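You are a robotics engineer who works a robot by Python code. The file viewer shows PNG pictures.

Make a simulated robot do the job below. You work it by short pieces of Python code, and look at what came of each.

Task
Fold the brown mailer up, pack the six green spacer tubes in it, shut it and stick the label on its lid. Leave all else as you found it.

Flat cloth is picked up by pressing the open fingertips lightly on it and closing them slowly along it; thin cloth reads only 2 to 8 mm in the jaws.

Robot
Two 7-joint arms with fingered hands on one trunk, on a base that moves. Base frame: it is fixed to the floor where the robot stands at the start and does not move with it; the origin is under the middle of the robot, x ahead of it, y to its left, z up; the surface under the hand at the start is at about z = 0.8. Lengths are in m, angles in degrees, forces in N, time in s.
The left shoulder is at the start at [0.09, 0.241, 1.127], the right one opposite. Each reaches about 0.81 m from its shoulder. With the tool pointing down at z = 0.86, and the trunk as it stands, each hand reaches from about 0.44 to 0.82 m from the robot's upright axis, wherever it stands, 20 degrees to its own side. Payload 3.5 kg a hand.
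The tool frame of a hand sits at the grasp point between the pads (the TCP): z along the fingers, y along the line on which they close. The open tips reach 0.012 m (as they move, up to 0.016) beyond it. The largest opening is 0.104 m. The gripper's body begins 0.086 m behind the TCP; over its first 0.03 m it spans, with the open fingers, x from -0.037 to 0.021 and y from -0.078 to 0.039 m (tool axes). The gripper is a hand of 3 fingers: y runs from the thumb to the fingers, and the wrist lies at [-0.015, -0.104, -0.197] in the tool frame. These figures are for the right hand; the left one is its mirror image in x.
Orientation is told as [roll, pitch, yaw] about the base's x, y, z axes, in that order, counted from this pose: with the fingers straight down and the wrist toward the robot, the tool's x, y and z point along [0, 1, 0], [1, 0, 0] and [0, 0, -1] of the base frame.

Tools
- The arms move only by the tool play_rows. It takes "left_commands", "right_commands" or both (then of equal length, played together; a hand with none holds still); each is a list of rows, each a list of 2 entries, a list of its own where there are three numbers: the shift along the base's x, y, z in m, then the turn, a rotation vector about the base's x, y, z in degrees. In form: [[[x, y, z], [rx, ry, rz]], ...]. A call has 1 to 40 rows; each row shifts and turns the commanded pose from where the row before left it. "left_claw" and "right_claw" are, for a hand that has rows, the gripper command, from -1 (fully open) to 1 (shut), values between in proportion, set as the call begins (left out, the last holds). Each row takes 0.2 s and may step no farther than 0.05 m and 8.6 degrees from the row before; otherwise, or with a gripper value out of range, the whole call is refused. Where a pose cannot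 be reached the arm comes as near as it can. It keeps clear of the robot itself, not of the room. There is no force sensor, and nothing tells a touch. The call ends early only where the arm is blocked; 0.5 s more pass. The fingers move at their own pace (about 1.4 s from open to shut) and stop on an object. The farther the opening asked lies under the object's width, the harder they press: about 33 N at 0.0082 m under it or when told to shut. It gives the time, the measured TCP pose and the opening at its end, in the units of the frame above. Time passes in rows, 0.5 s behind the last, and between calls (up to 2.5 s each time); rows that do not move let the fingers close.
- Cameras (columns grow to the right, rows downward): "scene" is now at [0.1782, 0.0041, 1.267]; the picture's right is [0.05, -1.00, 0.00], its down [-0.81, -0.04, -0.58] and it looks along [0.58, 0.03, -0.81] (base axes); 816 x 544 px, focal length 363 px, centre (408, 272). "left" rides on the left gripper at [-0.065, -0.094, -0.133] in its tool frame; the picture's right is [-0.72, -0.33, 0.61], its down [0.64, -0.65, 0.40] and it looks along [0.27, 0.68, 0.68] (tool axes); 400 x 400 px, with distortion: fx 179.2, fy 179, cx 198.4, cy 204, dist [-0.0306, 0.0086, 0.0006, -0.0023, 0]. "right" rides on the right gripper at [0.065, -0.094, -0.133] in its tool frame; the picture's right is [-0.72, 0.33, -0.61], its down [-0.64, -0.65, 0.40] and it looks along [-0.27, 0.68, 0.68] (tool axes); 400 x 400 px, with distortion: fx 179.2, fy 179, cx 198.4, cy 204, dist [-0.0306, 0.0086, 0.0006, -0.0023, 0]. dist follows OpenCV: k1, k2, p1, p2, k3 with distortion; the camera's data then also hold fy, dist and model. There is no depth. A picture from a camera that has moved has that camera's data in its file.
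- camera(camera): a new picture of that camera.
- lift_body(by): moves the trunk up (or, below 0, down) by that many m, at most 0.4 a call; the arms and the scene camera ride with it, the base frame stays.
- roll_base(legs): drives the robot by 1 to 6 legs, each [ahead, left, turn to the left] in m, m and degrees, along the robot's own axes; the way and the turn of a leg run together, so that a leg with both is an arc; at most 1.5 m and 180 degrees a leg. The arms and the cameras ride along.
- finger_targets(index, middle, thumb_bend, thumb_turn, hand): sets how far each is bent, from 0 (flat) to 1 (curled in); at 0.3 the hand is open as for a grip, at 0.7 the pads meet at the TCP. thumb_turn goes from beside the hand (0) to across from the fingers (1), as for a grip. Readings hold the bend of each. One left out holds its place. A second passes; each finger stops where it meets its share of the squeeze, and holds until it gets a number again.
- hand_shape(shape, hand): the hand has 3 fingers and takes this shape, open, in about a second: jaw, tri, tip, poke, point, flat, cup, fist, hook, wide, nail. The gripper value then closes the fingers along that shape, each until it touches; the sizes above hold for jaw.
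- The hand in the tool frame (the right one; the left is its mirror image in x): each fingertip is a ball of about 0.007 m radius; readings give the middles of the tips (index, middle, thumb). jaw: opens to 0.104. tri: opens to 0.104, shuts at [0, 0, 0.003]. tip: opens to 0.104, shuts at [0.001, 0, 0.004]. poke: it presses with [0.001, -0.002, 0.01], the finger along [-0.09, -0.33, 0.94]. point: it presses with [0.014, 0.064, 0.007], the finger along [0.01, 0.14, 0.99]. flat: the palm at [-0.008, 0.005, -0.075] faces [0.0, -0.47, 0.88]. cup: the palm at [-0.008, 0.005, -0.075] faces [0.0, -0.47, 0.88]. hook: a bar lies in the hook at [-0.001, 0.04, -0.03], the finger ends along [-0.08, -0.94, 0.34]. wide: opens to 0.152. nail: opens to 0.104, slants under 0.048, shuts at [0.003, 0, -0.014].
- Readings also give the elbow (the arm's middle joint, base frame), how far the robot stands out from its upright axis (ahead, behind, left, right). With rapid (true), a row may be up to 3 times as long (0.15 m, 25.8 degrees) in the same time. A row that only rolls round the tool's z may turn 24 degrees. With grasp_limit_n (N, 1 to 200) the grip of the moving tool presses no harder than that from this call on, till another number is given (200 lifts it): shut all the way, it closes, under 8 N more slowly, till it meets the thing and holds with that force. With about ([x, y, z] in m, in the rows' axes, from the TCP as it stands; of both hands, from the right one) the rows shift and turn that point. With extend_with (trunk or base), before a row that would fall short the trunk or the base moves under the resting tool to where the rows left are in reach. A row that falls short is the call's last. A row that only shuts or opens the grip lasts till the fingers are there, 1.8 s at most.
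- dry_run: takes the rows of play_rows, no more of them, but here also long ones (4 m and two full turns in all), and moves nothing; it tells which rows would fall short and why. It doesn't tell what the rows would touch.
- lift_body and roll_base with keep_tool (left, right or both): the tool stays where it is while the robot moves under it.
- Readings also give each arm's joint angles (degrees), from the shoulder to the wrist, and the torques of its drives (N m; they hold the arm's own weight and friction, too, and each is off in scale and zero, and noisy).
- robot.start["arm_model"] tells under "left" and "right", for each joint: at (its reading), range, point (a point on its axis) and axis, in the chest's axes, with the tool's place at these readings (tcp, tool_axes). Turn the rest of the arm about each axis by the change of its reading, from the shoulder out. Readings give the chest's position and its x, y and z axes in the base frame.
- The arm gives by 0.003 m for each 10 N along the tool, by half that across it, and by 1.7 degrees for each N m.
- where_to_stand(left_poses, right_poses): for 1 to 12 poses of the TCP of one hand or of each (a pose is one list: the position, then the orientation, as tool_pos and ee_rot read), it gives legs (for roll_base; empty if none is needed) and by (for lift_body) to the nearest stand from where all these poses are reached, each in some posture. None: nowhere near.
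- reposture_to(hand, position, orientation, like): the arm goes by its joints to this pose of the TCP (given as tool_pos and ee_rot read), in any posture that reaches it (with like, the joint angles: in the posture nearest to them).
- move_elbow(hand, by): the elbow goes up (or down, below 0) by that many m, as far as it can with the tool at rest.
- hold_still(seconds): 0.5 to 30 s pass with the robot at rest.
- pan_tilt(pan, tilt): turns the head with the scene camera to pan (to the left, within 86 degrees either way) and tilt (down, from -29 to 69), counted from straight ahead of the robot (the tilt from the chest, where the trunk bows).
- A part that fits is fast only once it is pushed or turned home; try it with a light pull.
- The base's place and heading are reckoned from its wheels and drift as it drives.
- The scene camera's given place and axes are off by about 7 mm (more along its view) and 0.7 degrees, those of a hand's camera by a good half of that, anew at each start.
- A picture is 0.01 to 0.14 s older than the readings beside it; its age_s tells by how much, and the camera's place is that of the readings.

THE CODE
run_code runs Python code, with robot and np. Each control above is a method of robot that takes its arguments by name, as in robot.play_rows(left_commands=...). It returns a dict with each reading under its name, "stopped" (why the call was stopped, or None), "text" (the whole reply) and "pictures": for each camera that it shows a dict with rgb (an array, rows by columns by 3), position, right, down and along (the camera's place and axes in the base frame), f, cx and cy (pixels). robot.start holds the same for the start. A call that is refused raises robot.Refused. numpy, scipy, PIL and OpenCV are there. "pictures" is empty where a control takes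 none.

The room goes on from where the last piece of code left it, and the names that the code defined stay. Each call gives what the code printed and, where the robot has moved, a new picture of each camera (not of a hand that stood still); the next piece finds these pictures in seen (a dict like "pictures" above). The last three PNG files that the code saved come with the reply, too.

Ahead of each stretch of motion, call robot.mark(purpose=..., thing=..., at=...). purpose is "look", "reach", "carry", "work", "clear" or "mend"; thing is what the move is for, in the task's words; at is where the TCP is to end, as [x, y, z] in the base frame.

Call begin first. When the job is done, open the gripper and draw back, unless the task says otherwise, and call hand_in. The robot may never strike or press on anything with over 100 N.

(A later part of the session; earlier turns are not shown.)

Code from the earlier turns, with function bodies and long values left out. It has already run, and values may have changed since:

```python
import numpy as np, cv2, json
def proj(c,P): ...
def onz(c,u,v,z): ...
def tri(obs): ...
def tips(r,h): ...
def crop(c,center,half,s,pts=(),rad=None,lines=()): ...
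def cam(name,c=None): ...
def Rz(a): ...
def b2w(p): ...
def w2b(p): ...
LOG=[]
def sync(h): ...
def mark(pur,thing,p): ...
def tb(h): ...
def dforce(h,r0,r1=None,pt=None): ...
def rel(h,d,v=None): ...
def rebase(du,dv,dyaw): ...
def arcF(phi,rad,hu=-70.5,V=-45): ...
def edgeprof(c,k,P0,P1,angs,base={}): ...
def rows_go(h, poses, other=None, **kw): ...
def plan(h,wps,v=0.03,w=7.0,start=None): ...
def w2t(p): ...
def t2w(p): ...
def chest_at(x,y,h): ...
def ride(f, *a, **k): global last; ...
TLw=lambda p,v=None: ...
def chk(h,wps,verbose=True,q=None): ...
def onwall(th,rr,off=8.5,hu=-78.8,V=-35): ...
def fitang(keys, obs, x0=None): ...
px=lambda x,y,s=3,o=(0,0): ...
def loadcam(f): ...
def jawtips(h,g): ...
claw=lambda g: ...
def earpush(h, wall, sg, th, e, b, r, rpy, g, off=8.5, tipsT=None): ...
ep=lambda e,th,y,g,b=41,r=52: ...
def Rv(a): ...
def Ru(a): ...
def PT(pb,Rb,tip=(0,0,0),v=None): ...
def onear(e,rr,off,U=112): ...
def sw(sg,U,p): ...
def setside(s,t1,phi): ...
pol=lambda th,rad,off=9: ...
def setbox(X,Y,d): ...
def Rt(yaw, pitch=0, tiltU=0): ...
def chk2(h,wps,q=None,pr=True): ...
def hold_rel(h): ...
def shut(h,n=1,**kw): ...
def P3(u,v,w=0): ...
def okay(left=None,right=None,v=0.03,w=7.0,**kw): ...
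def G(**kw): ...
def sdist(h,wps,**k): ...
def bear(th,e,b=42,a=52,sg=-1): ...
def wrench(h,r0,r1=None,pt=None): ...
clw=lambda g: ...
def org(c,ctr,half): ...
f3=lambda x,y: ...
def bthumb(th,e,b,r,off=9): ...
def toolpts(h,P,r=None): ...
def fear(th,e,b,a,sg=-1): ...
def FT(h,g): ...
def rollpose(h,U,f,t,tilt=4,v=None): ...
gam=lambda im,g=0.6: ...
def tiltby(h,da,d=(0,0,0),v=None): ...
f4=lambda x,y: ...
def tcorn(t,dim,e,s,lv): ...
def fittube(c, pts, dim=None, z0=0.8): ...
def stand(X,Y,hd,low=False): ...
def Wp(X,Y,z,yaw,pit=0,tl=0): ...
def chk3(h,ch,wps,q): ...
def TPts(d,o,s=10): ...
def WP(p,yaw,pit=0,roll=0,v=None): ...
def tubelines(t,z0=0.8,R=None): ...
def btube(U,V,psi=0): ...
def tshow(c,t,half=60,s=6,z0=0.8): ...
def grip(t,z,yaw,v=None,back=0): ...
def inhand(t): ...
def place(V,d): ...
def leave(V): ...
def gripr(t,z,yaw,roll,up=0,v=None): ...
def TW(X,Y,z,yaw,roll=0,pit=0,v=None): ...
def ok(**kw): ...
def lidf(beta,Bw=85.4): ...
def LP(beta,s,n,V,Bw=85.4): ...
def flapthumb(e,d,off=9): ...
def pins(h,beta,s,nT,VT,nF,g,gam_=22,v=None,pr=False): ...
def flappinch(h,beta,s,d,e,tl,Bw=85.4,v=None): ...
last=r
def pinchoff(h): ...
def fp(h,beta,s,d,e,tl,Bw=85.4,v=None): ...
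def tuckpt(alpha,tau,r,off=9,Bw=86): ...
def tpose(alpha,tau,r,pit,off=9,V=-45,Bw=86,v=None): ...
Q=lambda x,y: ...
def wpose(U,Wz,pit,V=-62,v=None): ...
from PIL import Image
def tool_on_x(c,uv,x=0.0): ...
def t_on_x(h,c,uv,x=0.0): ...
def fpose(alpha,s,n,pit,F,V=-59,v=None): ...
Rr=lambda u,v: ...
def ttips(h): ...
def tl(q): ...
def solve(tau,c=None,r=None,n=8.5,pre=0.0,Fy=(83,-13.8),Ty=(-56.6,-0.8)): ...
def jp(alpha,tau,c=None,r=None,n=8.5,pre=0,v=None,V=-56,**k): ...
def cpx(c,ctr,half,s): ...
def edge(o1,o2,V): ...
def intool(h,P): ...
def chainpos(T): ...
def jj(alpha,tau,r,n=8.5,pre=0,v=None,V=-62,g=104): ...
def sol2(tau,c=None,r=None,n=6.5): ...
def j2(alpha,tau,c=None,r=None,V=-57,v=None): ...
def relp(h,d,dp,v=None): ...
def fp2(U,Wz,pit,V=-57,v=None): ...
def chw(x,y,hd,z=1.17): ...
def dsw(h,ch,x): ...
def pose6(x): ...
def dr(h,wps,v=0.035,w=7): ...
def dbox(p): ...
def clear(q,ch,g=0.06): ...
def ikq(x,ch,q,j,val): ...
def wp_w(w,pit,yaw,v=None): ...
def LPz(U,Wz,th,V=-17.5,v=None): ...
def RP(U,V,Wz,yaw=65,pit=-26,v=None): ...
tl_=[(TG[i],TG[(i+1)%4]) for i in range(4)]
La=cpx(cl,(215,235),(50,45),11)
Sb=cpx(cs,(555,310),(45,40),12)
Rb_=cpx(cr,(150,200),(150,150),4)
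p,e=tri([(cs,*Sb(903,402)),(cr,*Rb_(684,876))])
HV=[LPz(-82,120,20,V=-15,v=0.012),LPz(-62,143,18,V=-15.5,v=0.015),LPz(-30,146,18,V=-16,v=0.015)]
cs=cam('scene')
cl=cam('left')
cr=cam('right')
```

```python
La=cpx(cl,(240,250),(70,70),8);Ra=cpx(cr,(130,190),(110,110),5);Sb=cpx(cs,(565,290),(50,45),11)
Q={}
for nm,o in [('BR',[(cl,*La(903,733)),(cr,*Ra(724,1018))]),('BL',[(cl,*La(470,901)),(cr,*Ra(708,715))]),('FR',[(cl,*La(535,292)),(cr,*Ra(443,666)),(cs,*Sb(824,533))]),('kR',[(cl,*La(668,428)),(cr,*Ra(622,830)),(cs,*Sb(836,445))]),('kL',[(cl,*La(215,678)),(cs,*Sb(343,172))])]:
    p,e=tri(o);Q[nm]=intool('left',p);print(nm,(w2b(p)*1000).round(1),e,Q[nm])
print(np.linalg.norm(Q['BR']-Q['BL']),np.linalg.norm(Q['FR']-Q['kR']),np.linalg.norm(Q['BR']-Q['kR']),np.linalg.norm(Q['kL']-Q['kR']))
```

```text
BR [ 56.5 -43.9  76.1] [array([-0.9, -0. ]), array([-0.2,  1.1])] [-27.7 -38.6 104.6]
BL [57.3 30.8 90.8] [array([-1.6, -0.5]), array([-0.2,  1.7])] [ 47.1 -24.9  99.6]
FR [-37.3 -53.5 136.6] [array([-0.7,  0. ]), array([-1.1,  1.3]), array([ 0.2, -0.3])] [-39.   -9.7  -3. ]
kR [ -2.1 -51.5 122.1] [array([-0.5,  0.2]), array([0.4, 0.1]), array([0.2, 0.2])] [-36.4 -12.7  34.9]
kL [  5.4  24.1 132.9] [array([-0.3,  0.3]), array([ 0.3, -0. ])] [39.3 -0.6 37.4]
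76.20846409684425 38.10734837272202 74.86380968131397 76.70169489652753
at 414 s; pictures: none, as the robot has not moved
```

```python
def LP2(U,Wz,th,V=-17.5,v=None): return PT((U,V,Wz),Rt(-3.0,-90+th)@Rz(-10),v=v)
x=LP2(-29,140,18);print([(k,(w2b(x[0]+x[1]@q/1000)*1000).round()) for k,q in Q.items()])
LAY=[LP2(-29,143,18,v=0.004),LP2(-29,134,18,v=0.006),LP2(-40,117,18.5,v=0.008),LP2(-48,100,20,v=0.007)]
RH2=[RP(48,-28,117,pit=-30,v=0.001),RP(42,-21,95,pit=-30),RP(40,-19.5,82,pit=-30)]
mark('mend','label',LAY[-1][0])
G(left=LAY,right=RH2,v=0.01,w=4)
print(ttips('left'),tb('left'),tb('right'))
cs=cam('scene');cl=cam('left');cr=cam('right')
Image.fromarray(crop(cs,(565,295),(50,45),11,lines=tl_)).save('s.png')
Image.fromarray(gam(crop(cr,(150,200),(150,150),4,lines=tl_))).save('r.png')
```

```text
[('BR', array([ 58., -56.,  76.])), ('BL', array([58., 20., 78.])), ('FR', array([-35., -57., 138.])), ('kR', array([  0., -57., 123.])), ('kL', array([  6.,  19., 121.]))]
t 416.8 stopped None
  left pos [0.5454, 0.0403, 0.9016] box [-47.5 -17.   98.6] rot [-26.0, -67.9, 13.1] w 0.0 wide [0.71, 0.71, 0.67, 1.0] q [36.3, 5.6, -60.5, 78.3, -87.4, -50.8, 116.8] elb [0.1632, 0.3154, 0.9041]
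  right pos [0.6304, 0.0175, 0.8953] box [ 40.4 -22.6  92.3] rot [0.3, -29.9, 53.6] w 0.0 poke [0.71, 0.93, 1.0, 1.0] q [85.8, 23.5, -96.8, 55.1, -24.0, 20.6, 103.6] elb [0.2919, -0.2638, 1.0977]
  err left [ 0.5  0.5 -1.4] [-0.1 -0.2 -0.2]
  err right [0.8 0.3 0.6] [0.1 0.3 0.1]
[[ -6.2  -0.2   3.2]
 [ 11.    4.    3.4]
 [  0.7 -10.2   2.1]] [[-44.5 -23.4  98.4]
 [-42.9  -5.8  99.3]
 [-49.  -18.1  88.3]] [[ 38.7 -21.4  88.9]
 [ 36.7 -50.8 130.6]
 [ 25.  -41.4 126.1]]
at 417 s; pictures: scene, right, left, s.png, r.png
```

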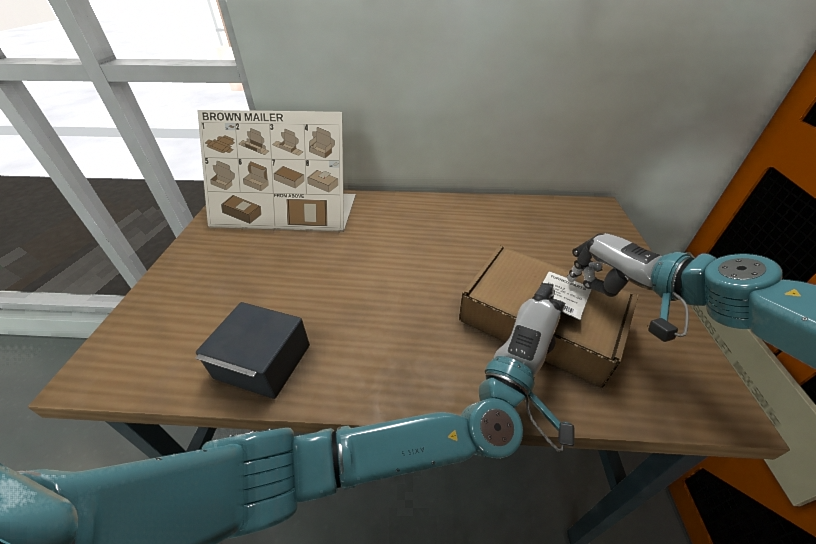

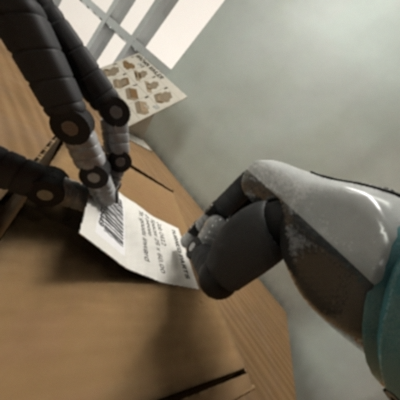

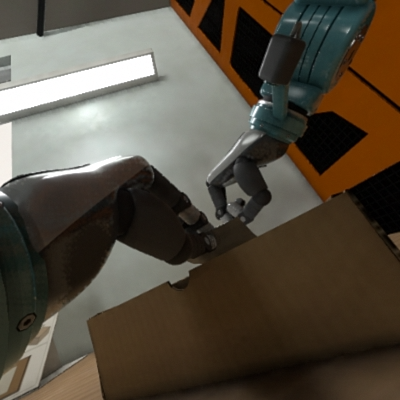

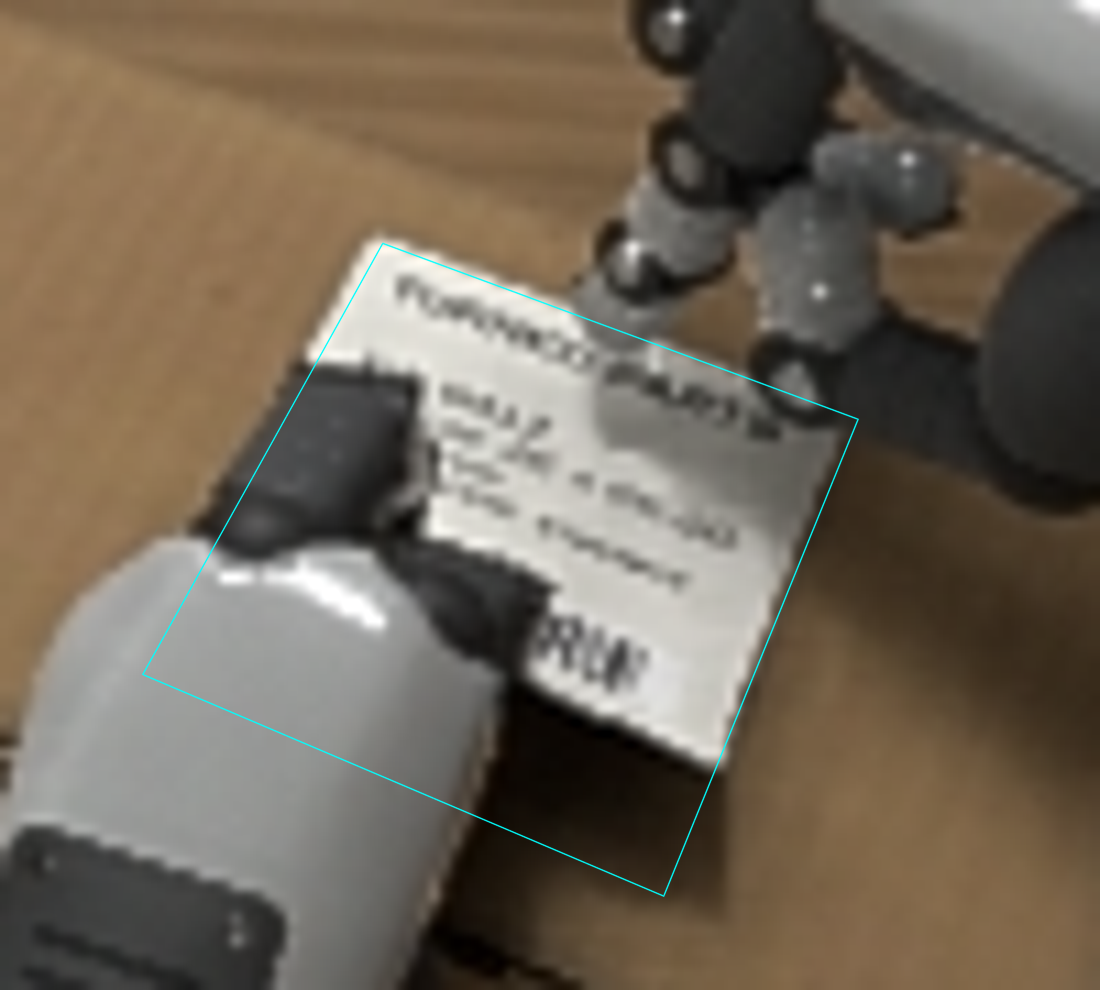

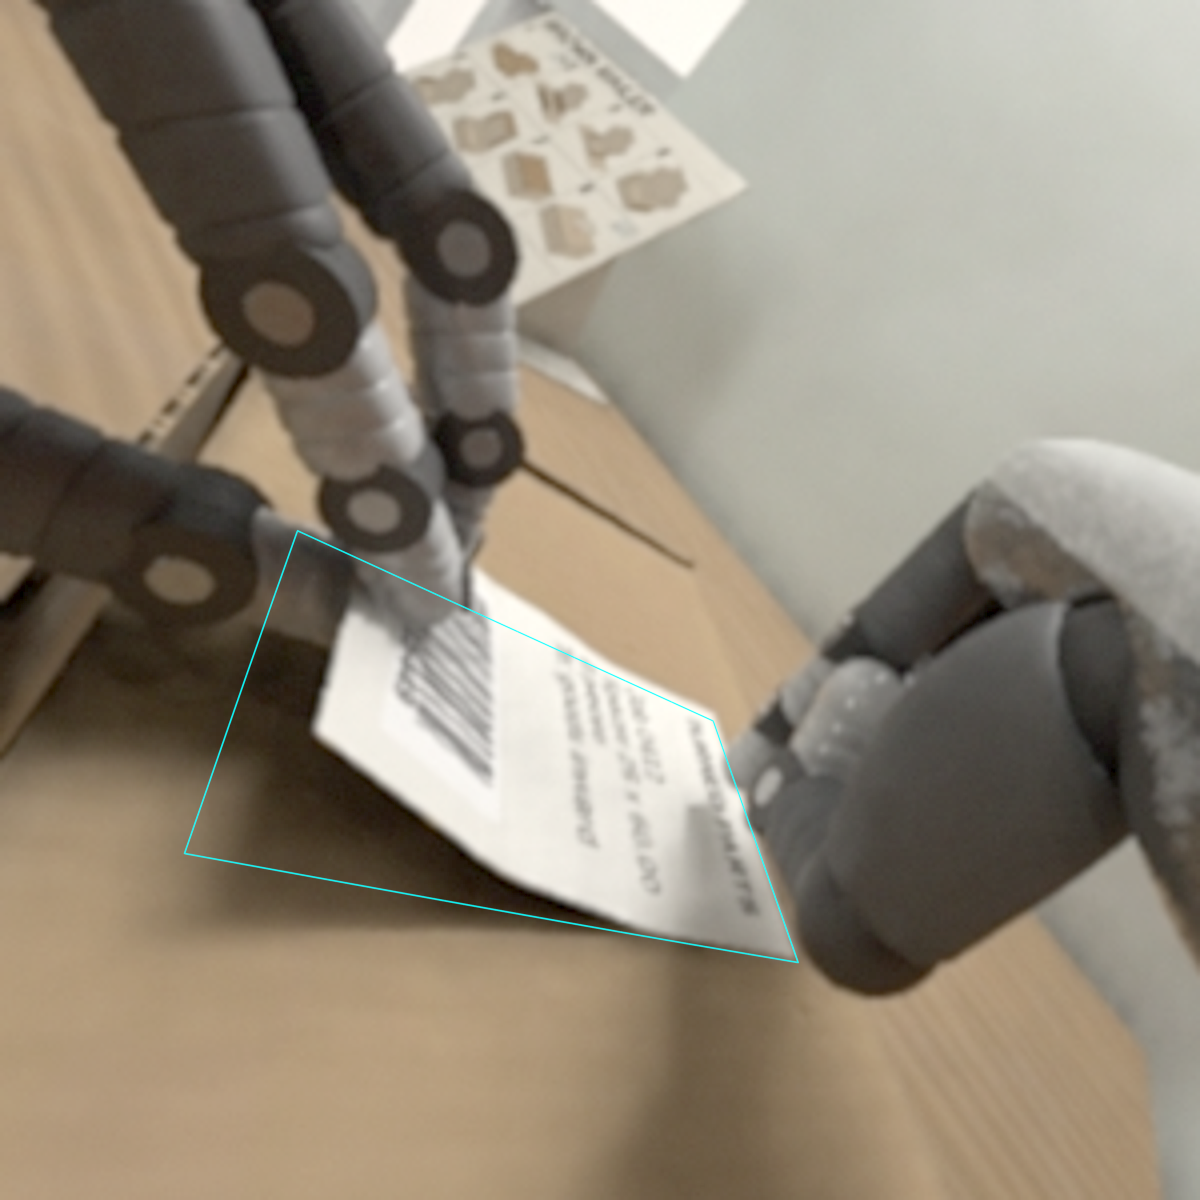

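```python
PR=[RP(39,-19,72,pit=-30,v=0.006),RP(39,-19,58,pit=-30,v=0.003)]
mark('work','label',PR[-1][0])
rR0=last
G(right=PR)
print(tb('right'),dforce('right',rR0),ttips('right'))
rR1=last
mark('clear','label',LP2(-90,104,22)[0])
G(left=[LP2(-48,104,20,v=0.001)],left_claw=clw(12),grasp_limit_n=33)
print(ttips('left'),tb('left'),tb('right'),dforce('right',rR0))
cs=cam('scene');cl=cam('left');cr=cam('right')
Image.fromarray(crop(cs,(565,295),(50,45),11,lines=tl_)).save('s.png')
Image.fromarray(gam(crop(cr,(150,200),(150,150),4,lines=tl_))).save('r.png')
```

```text
t 418.7 stopped None
  left pos [0.5443, 0.0399, 0.9025] box [-48.5 -17.7  99.5] rot [-26.1, -68.2, 13.4] w 0.0 wide [0.71, 0.71, 0.67, 1.0] q [36.5, 5.5, -60.5, 77.9, -87.5, -50.8, 117.1] elb [0.1632, 0.3154, 0.9041]
  right pos [0.6285, 0.0178, 0.8824] box [ 38.4 -22.7  79.4] rot [0.3, -30.8, 53.7] w 0.0 poke [0.71, 0.93, 1.0, 1.0] q [82.7, 22.7, -93.8, 53.0, -23.6, 21.5, 100.1] elb [0.2915, -0.2616, 1.0843]
  err right [-0.1 -0.3 11.7] [ 0.8 -0.3  0.3]
[[ 37.8 -19.6  78.1]
 [ 34.6 -51.5 117.3]
 [ 22.9 -42.  112.8]] [  3.9   0.5 -15.1] [[  1.8   1.5   2.4]
 [ -8.4  -4.4 -46.8]
 [  6.2  -3.6 -41. ]]
t 420.0 stopped None
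  left pos [0.5446, 0.0408, 0.9073] box [-48.4 -16.7 104.3] rot [-26.1, -68.2, 13.4] w 0.0154 wide [0.65, 0.65, 0.62, 1.0] q [36.4, 5.7, -60.2, 79.1, -86.8, -50.5, 115.8] elb [0.164, 0.3149, 0.9055]
  right pos [0.6296, 0.0178, 0.8821] box [ 39.5 -22.5  79.1] rot [0.3, -30.7, 53.6] w 0.0 poke [0.71, 0.93, 1.0, 1.0] q [82.7, 22.6, -93.9, 52.8, -23.6, 21.5, 100.1] elb [0.2903, -0.2604, 1.084]
  err left [-0.4  0.8  0.3] [-0.1 -0.5 -0. ]
[[ -5.9  13.5   4.3]
 [ 10.5  13.3   4. ]
 [ -0.4 -21.1   3.4]] [[-39.7 -20.6 116.4]
 [-40.2  -4.5 113.6]
 [-52.3 -20.6  83.6]] [[ 37.6 -19.6  76.7]
 [ 35.7 -51.2 117.1]
 [ 23.9 -41.7 112.5]] [  2.6  -0.5 -13.4]
at 420 s; pictures: scene, right, left, s.png, r.png
```

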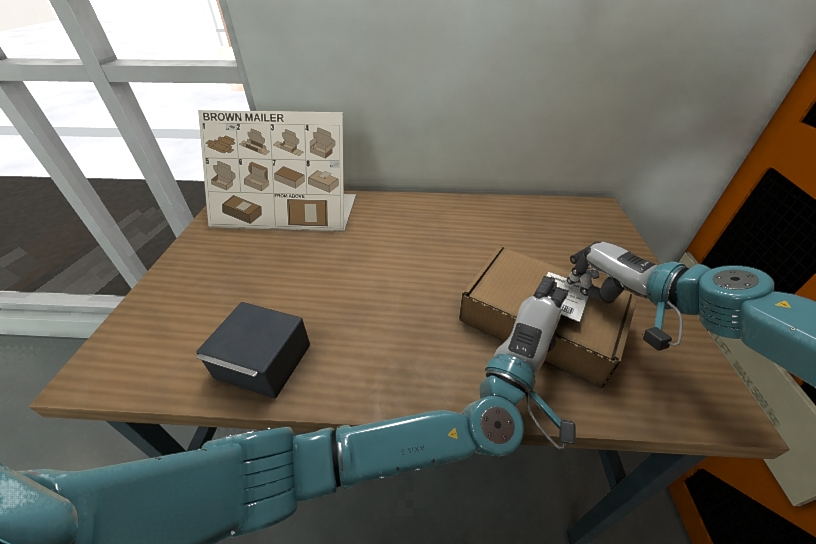

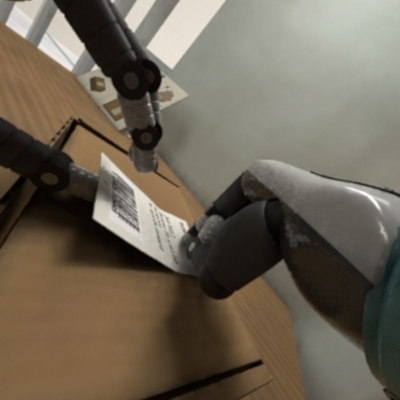

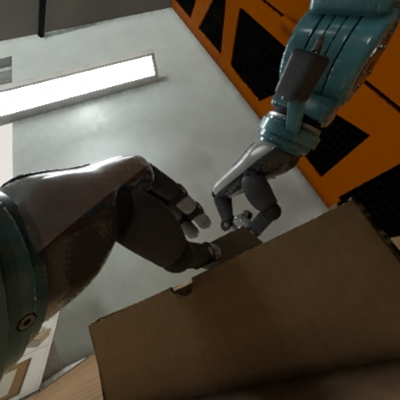

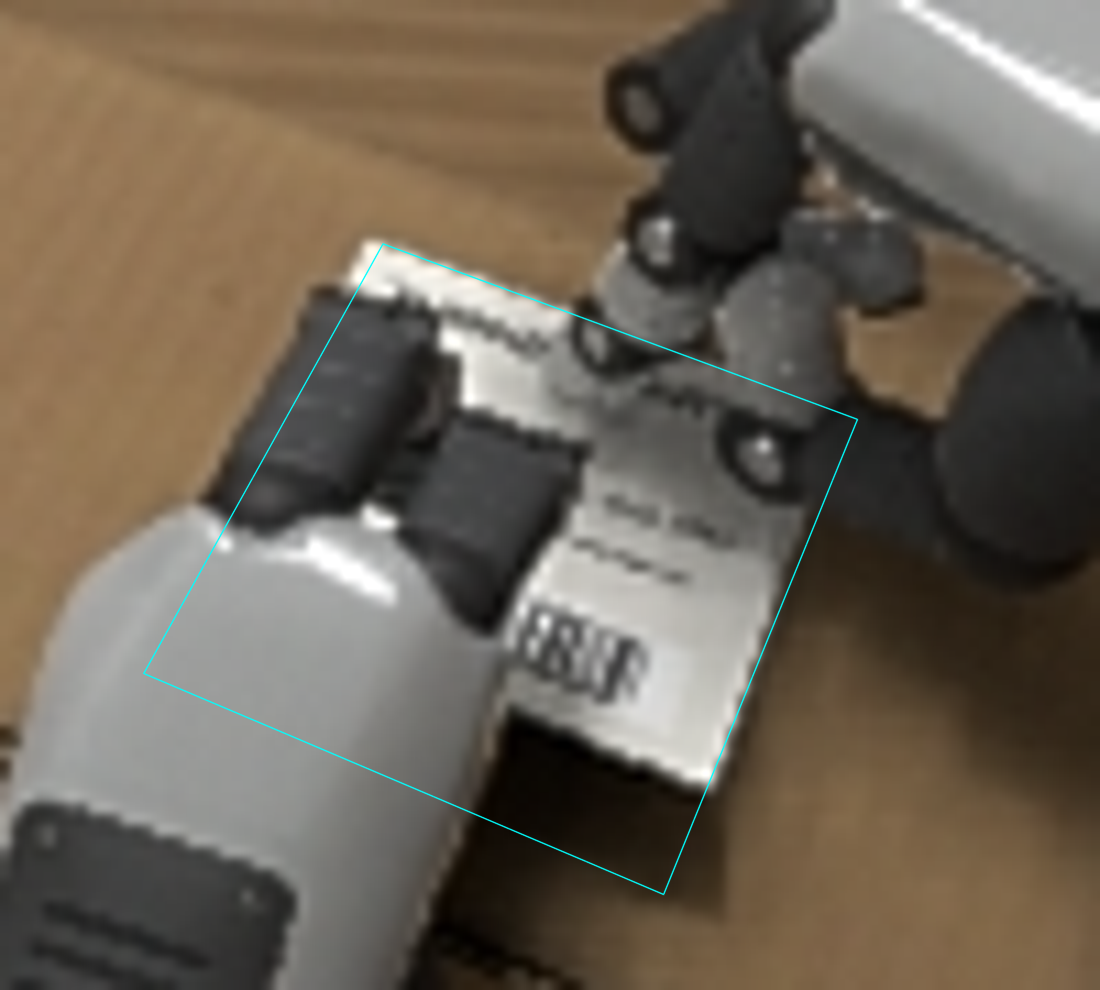

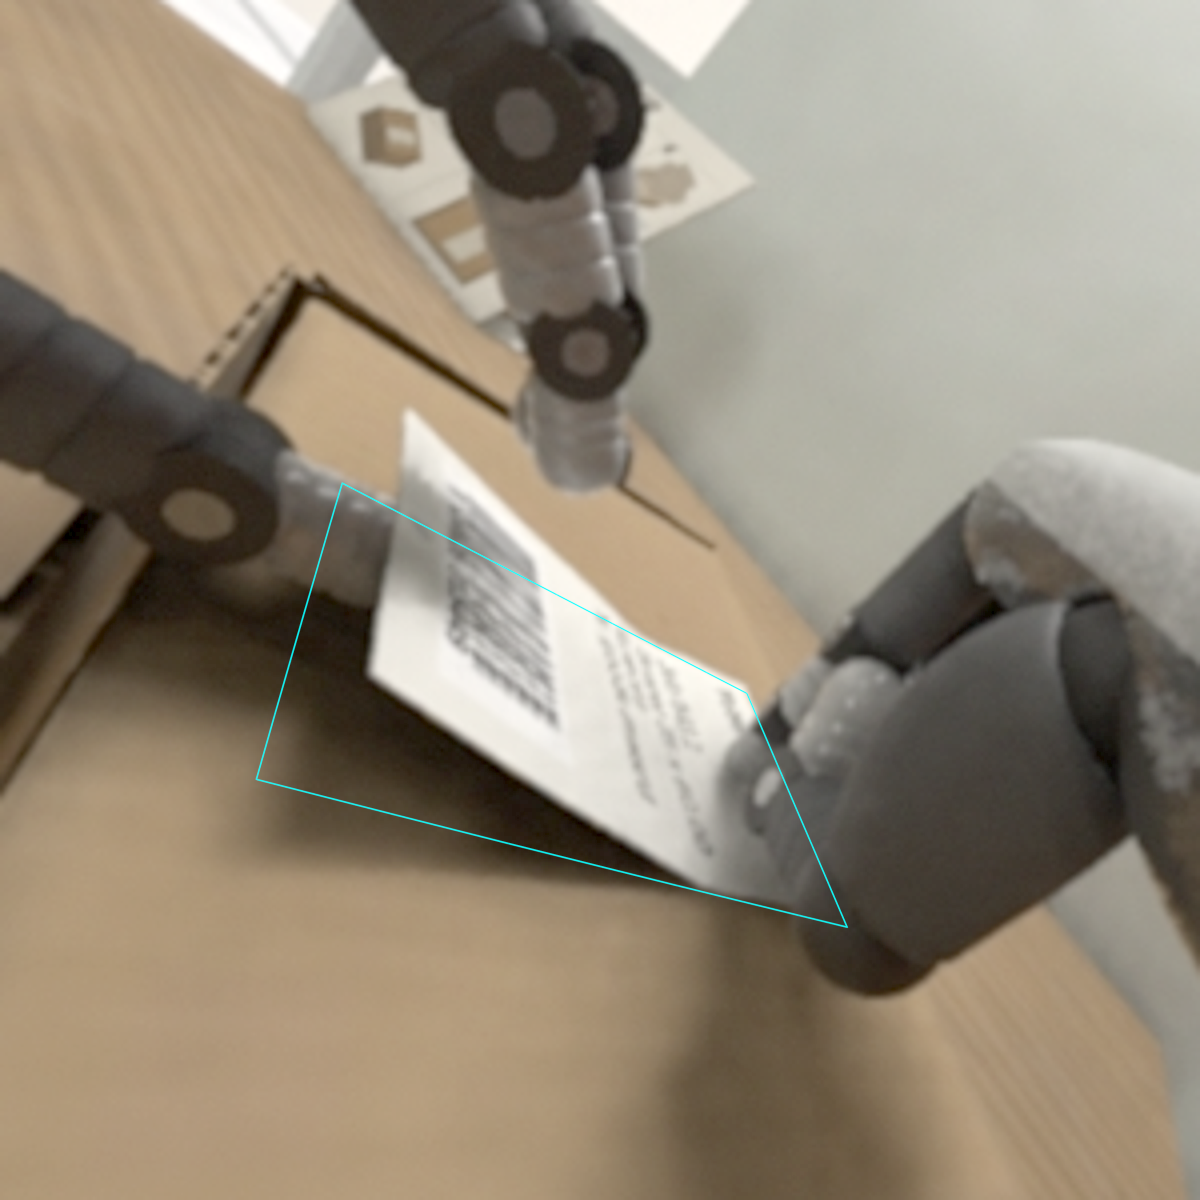

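```python
G(left=[LP2(-58,104.5,20,v=0.003)])
print(ttips('left'),tb('left'),tb('right'),dforce('right',rR0))
cs=cam('scene');cl=cam('left');cr=cam('right')
Image.fromarray(crop(cs,(565,295),(50,45),11,lines=tl_)).save('s.png')
Image.fromarray(gam(crop(cr,(150,200),(150,150),4,lines=tl_))).save('r.png')
```

```text
t 422.0 stopped None
  left pos [0.5347, 0.0434, 0.9061] box [-58.6 -16.1 103.1] rot [-26.0, -68.2, 13.2] w 0.0104 wide [0.65, 0.65, 0.66, 1.0] q [35.0, 6.6, -60.2, 81.5, -86.7, -50.8, 114.6] elb [0.1602, 0.3228, 0.8992]
  right pos [0.6307, 0.0169, 0.8806] box [ 40.8 -23.1  77.6] rot [0.2, -30.7, 53.5] w 0.0 poke [0.69, 0.93, 1.0, 1.0] q [82.6, 22.6, -93.8, 52.7, -23.6, 21.5, 99.9] elb [0.2897, -0.2597, 1.0808]
  err left [-0.6  1.4 -1.4] [-0.1 -0.5 -0.1]
[[ -5.9  13.5   4.3]
 [ 10.5  13.3   4. ]
 [  0.4 -14.1   3. ]] [[-49.9 -20.1 115.2]
 [-50.4  -3.9 112.4]
 [-60.5 -18.1  88.9]] [[ 41.  -17.8  75.5]
 [ 37.7 -50.7 116.7]
 [ 25.1 -42.3 111. ]] [  0.5  -0.2 -12.1]
at 422 s; pictures: scene, left, s.png, r.png
```

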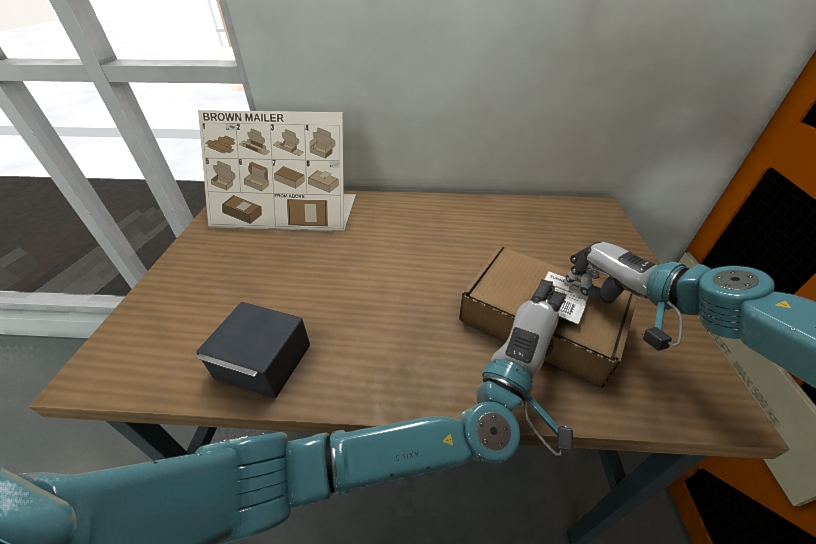

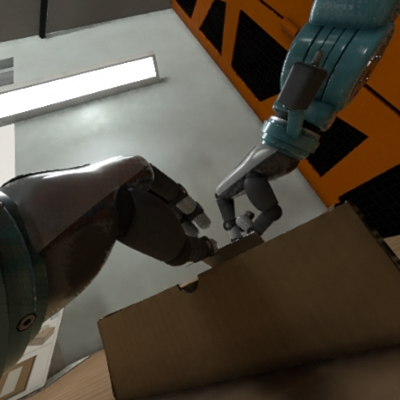

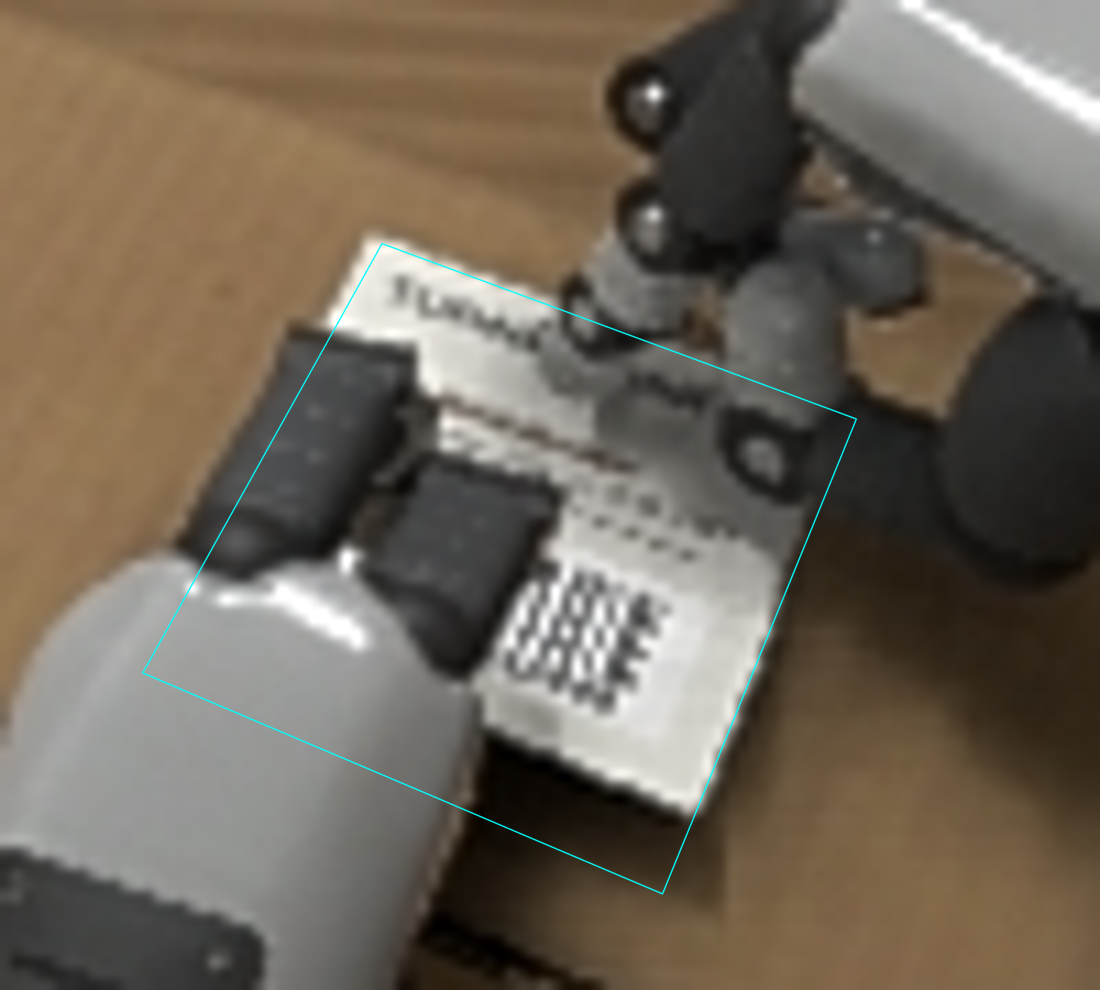

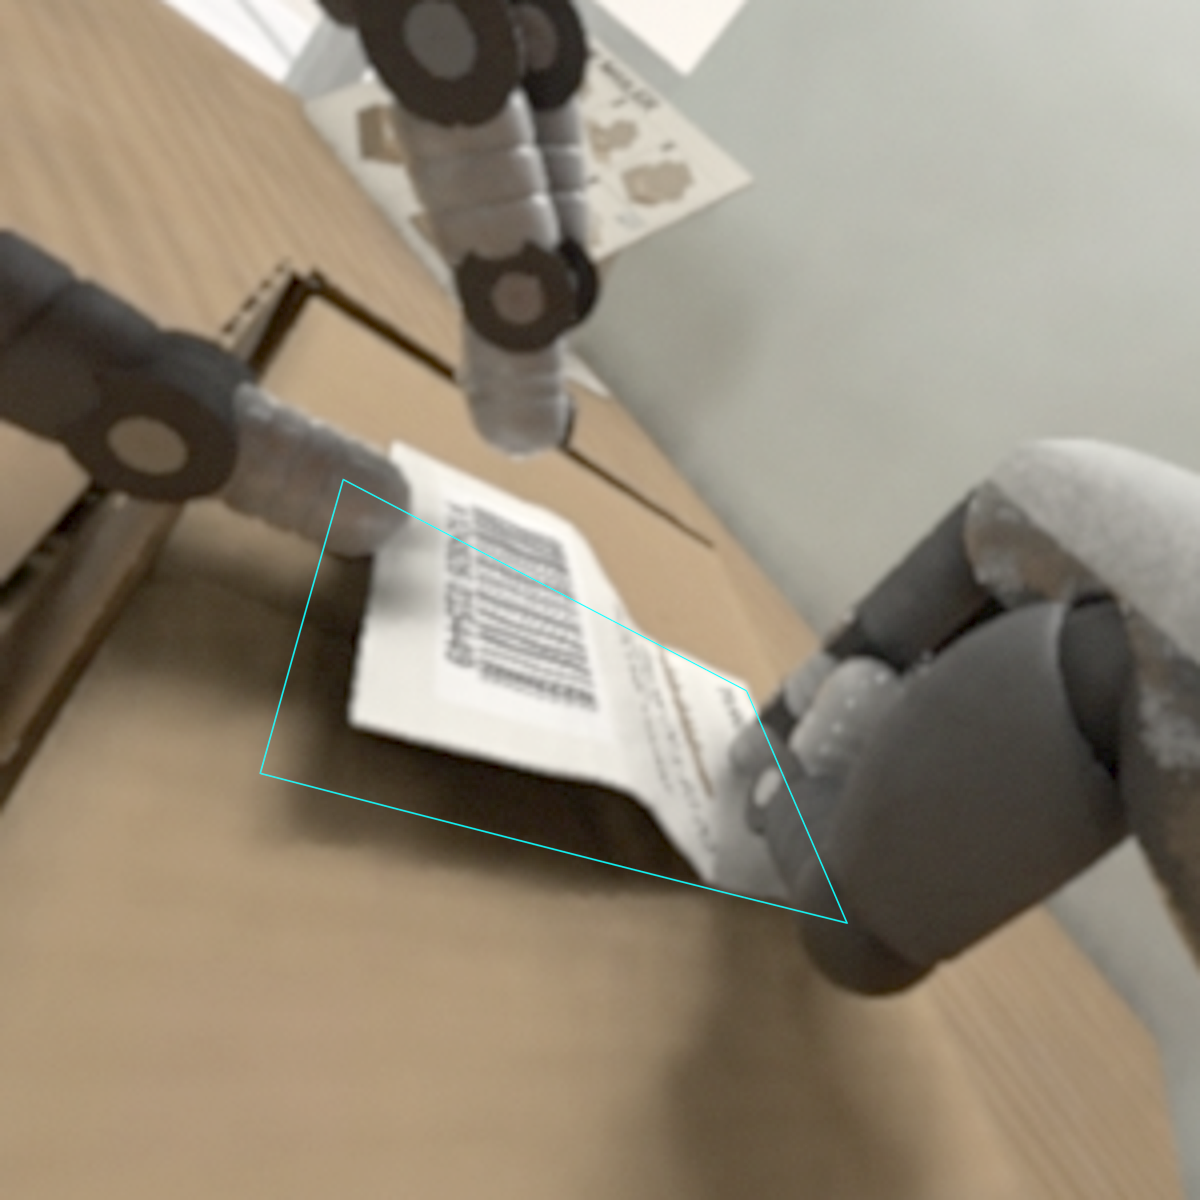

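```python
LO=[LP2(-85,108,21,v=0.012),LPz(-170,135,26,V=130,v=0.035)]
mark('clear','label',LO[-1][0])
G(left=LO,left_claw=clw(25))
cr1=cam('right');cs1=cam('scene')
print(tb('right'),dforce('right',rR0))
RU=[RP(39,-19,74,pit=-30,v=0.006),RP(22,-19,90,pit=-30,v=0.012)]
mark('reach','label',RP(0,-19,70)[0])
G(right=RU)
cs=cam('scene');cr=cam('right')
Image.fromarray(gam(crop(cr1,(150,200),(150,150),3,lines=tl_))).save('a.png')
Image.fromarray(crop(cs,(565,300),(50,45),11)).save('s.png')
Image.fromarray(gam(crop(cr,(150,200),(150,150),4))).save('r.png')
```

```text
t 424.1 stopped None
  left pos [0.4553, 0.2107, 0.9363] box [-169.5  132.2  133.3] rot [-0.4, -64.0, -12.1] w 0.0218 wide [0.6, 0.6, 0.62, 1.0] q [21.3, 43.6, -52.2, 122.4, -67.5, -46.5, 97.6] elb [0.08, 0.5027, 0.9389]
  right pos [0.6303, 0.0192, 0.8804] box [ 39.9 -20.9  77.4] rot [0.3, -30.8, 53.5] w 0.0 poke [0.7, 0.93, 1.0, 1.0] q [82.7, 22.5, -93.8, 52.6, -23.6, 21.4, 100.0] elb [0.2897, -0.2597, 1.0808]
  err left [ 0.5  2.2 -1.7] [-0.2  0.  -0.2]
[[ 40.1 -16.8  74.2]
 [ 36.9 -48.6 116.5]
 [ 24.3 -40.2 110.8]] [ -1.2  -2.7 -11.9]
t 425.6 stopped None
  left pos [0.456, 0.2103, 0.9373] box [-168.7  131.9  134.3] rot [-0.4, -64.1, -12.0] w 0.0218 wide [0.6, 0.6, 0.62, 1.0] q [21.4, 43.5, -52.1, 122.4, -67.5, -46.6, 97.5] elb [0.08, 0.5027, 0.9389]
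  right pos [0.6115, 0.0223, 0.9033] box [ 20.9 -21.6 100.3] rot [0.1, -30.0, 53.5] w 0.0 poke [0.71, 0.93, 1.0, 1.0] q [88.6, 27.3, -100.8, 65.1, -24.2, 14.6, 107.0] elb [0.2897, -0.2826, 1.1063]
  err right [-0.6  0.8  0.6] [ 0.1  0.1 -0. ]
at 426 s; pictures: scene, right, left, a.png, s.png, r.png
```

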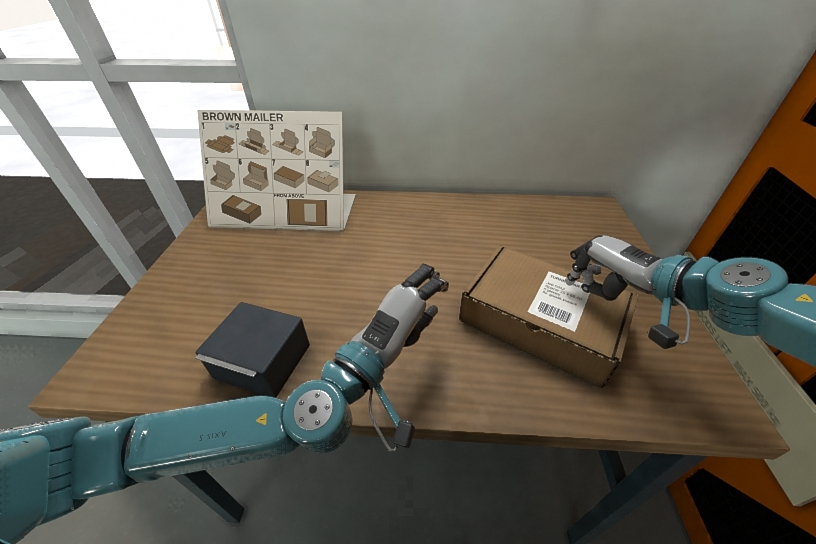

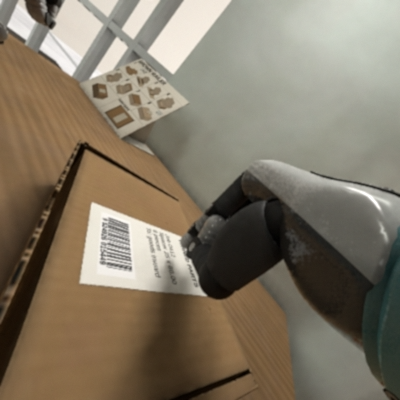

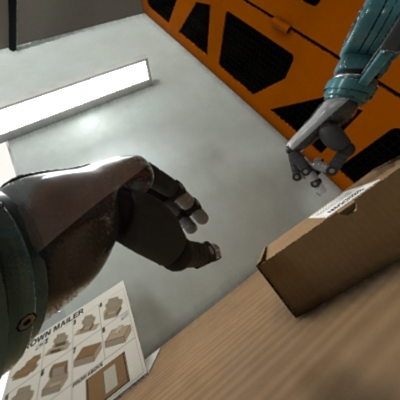

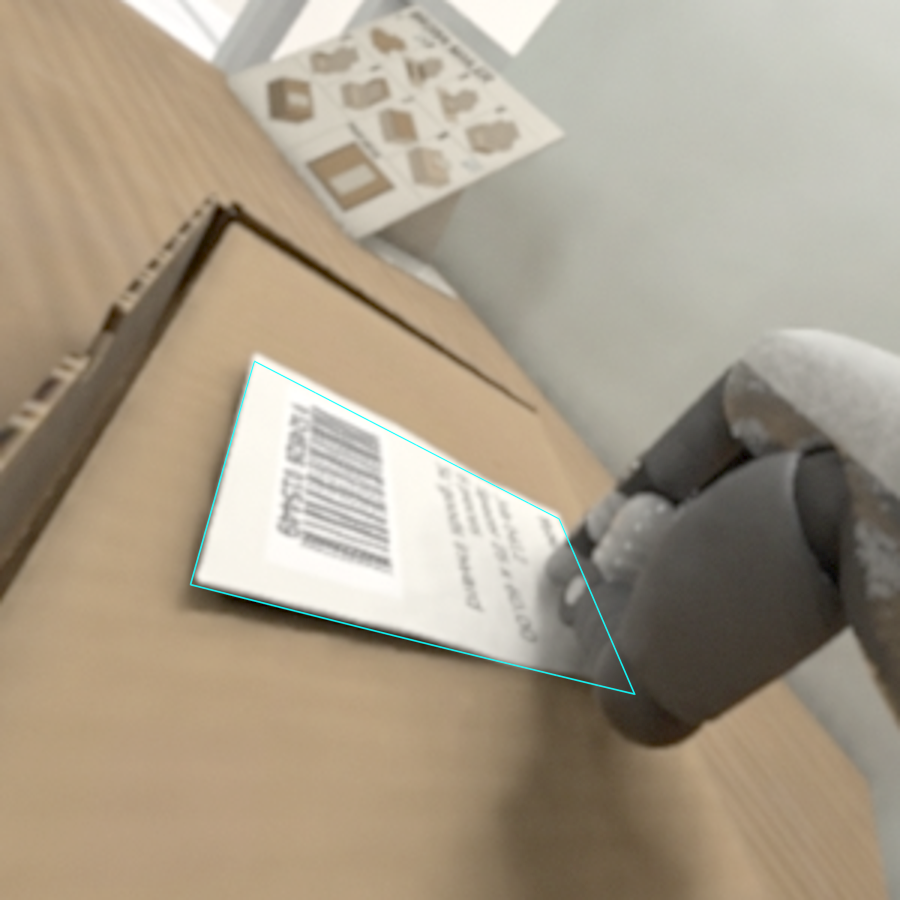

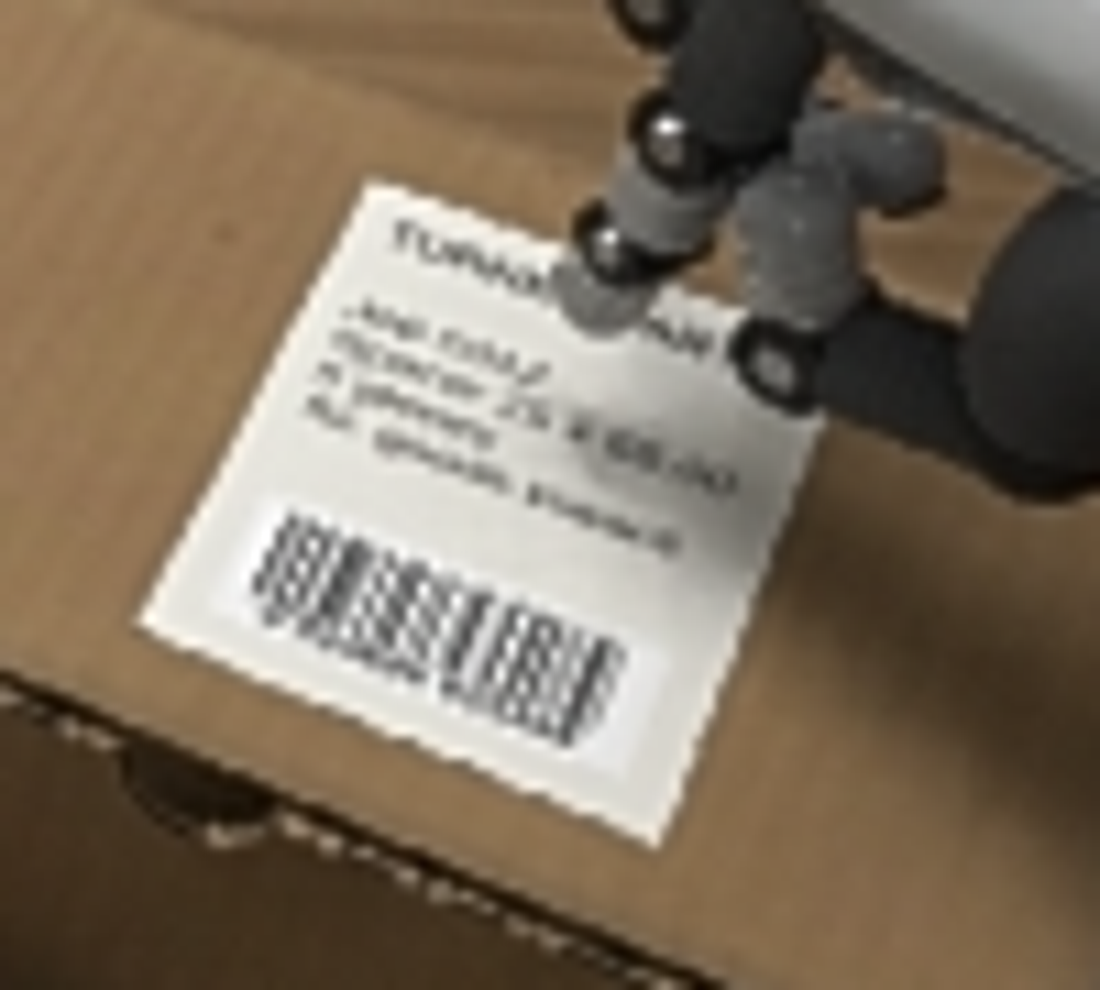

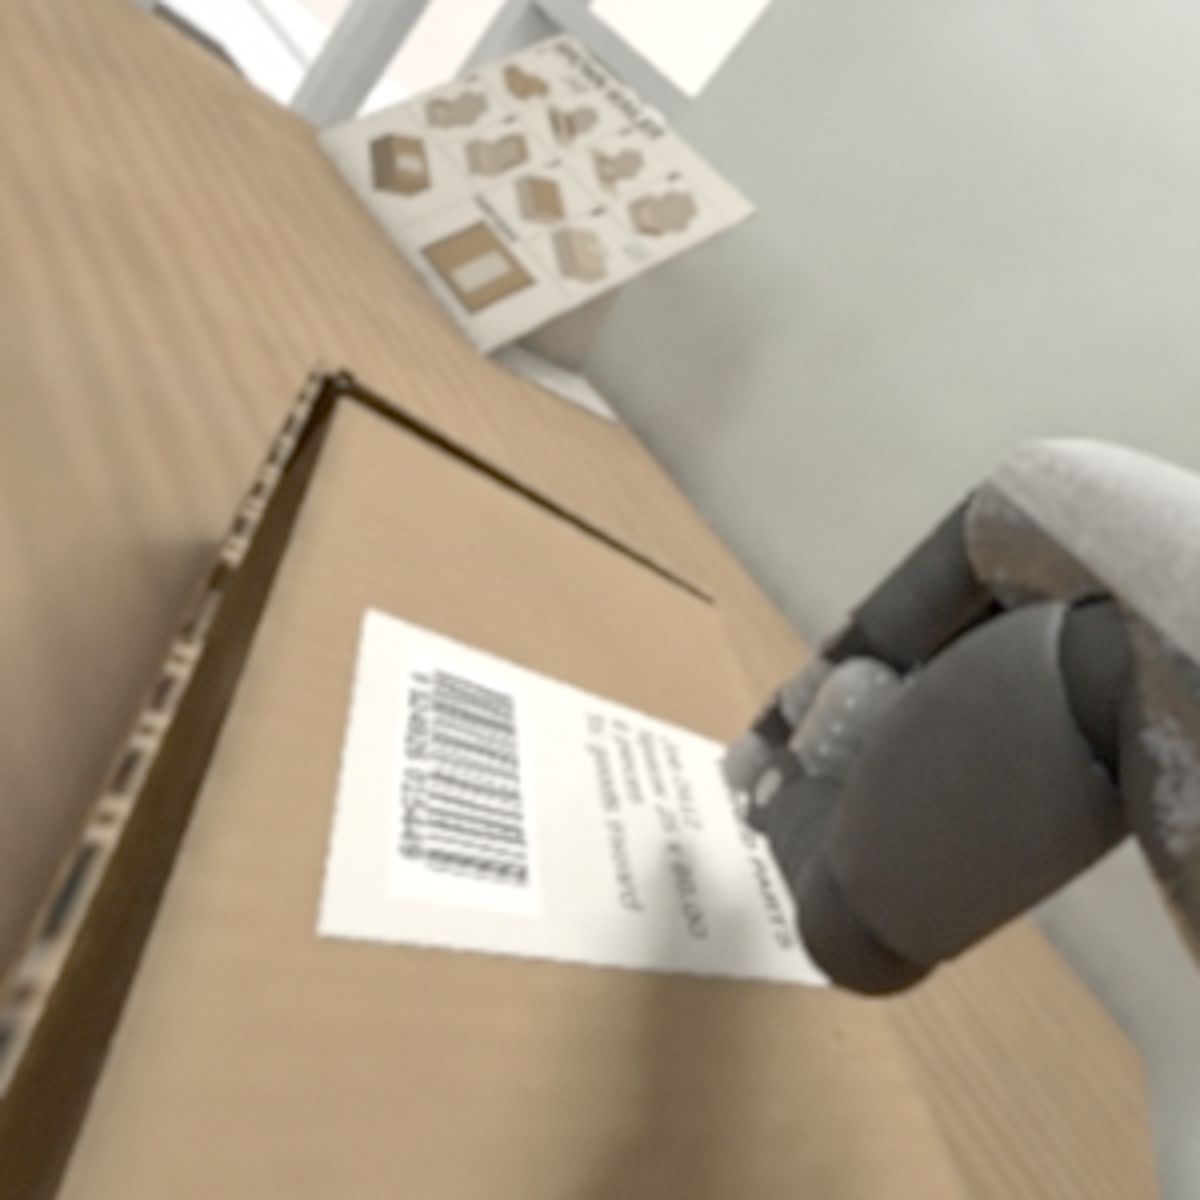

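```python
def dwell(x,n):
    return [(x[0]+[0,0,-1e-4],x[1],1e-4/n)]
def label_corners(c):
    # white sheet outline from the scene picture, on the lid plane
    q=proj(c,b2w([0,-0.019,0.07]))[0];u0,v0=int(q[0])-45,int(q[1])-45
    im=cv2.resize(c['rgb'][v0:v0+90,u0:u0+90],None,fx=8,fy=8,interpolation=cv2.INTER_CUBIC)
    return im,(lambda u,v:(w2b(onz(c,u0+(u+.5)/8-.5,v0+(v+.5)/8-.5,0.873))*1000).round(1))
im0,f0=label_corners(cs)
W1=[RP(8,-19,75,pit=-32,v=0.012),RP(6,-19,61,pit=-32,v=0.005)]
W1+=dwell(W1[-1],4)+[RP(-22,-19,61,pit=-33,v=0.006)]
mark('work','label',W1[-1][0])
rR0=last
G(right=W1)
print(tb('right'),dforce('right',rR0),ttips('right'))
cs=cam('scene');cr=cam('right')
Image.fromarray(crop(cs,(565,300),(50,45),11,lines=tl_)).save('s.png')
Image.fromarray(gam(crop(cr,(150,200),(150,150),4,lines=tl_))).save('r.png')
```

```text
t 428.8 stopped None
  left pos [0.4558, 0.2104, 0.9372] box [-168.9  132.   134.2] rot [-0.4, -64.1, -12.0] w 0.0218 wide [0.6, 0.6, 0.62, 1.0] q [21.4, 43.5, -52.1, 122.4, -67.5, -46.6, 97.5] elb [0.08, 0.5027, 0.9389]
  right pos [0.5704, 0.0292, 0.8797] box [-20.8 -23.   76.7] rot [-0.1, -33.3, 53.5] w 0.0 poke [0.69, 0.93, 1.0, 1.0] q [81.1, 33.1, -96.0, 77.8, -25.0, 5.7, 100.9] elb [0.2661, -0.3104, 1.0802]
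  err right [ 1.9 -0.1  6.2] [ 0.2 -0.2 -0.2]
[[-19.7 -17.2  76.2]
 [-24.7 -52.8 113.6]
 [-37.3 -43.4 109. ]] [-3.6 -1.8 -4. ] [[  1.5   4.5   3.6]
 [ -9.2  -3.7 -46.6]
 [  6.2  -3.6 -41. ]]
at 429 s; pictures: scene, right, s.png, r.png
```

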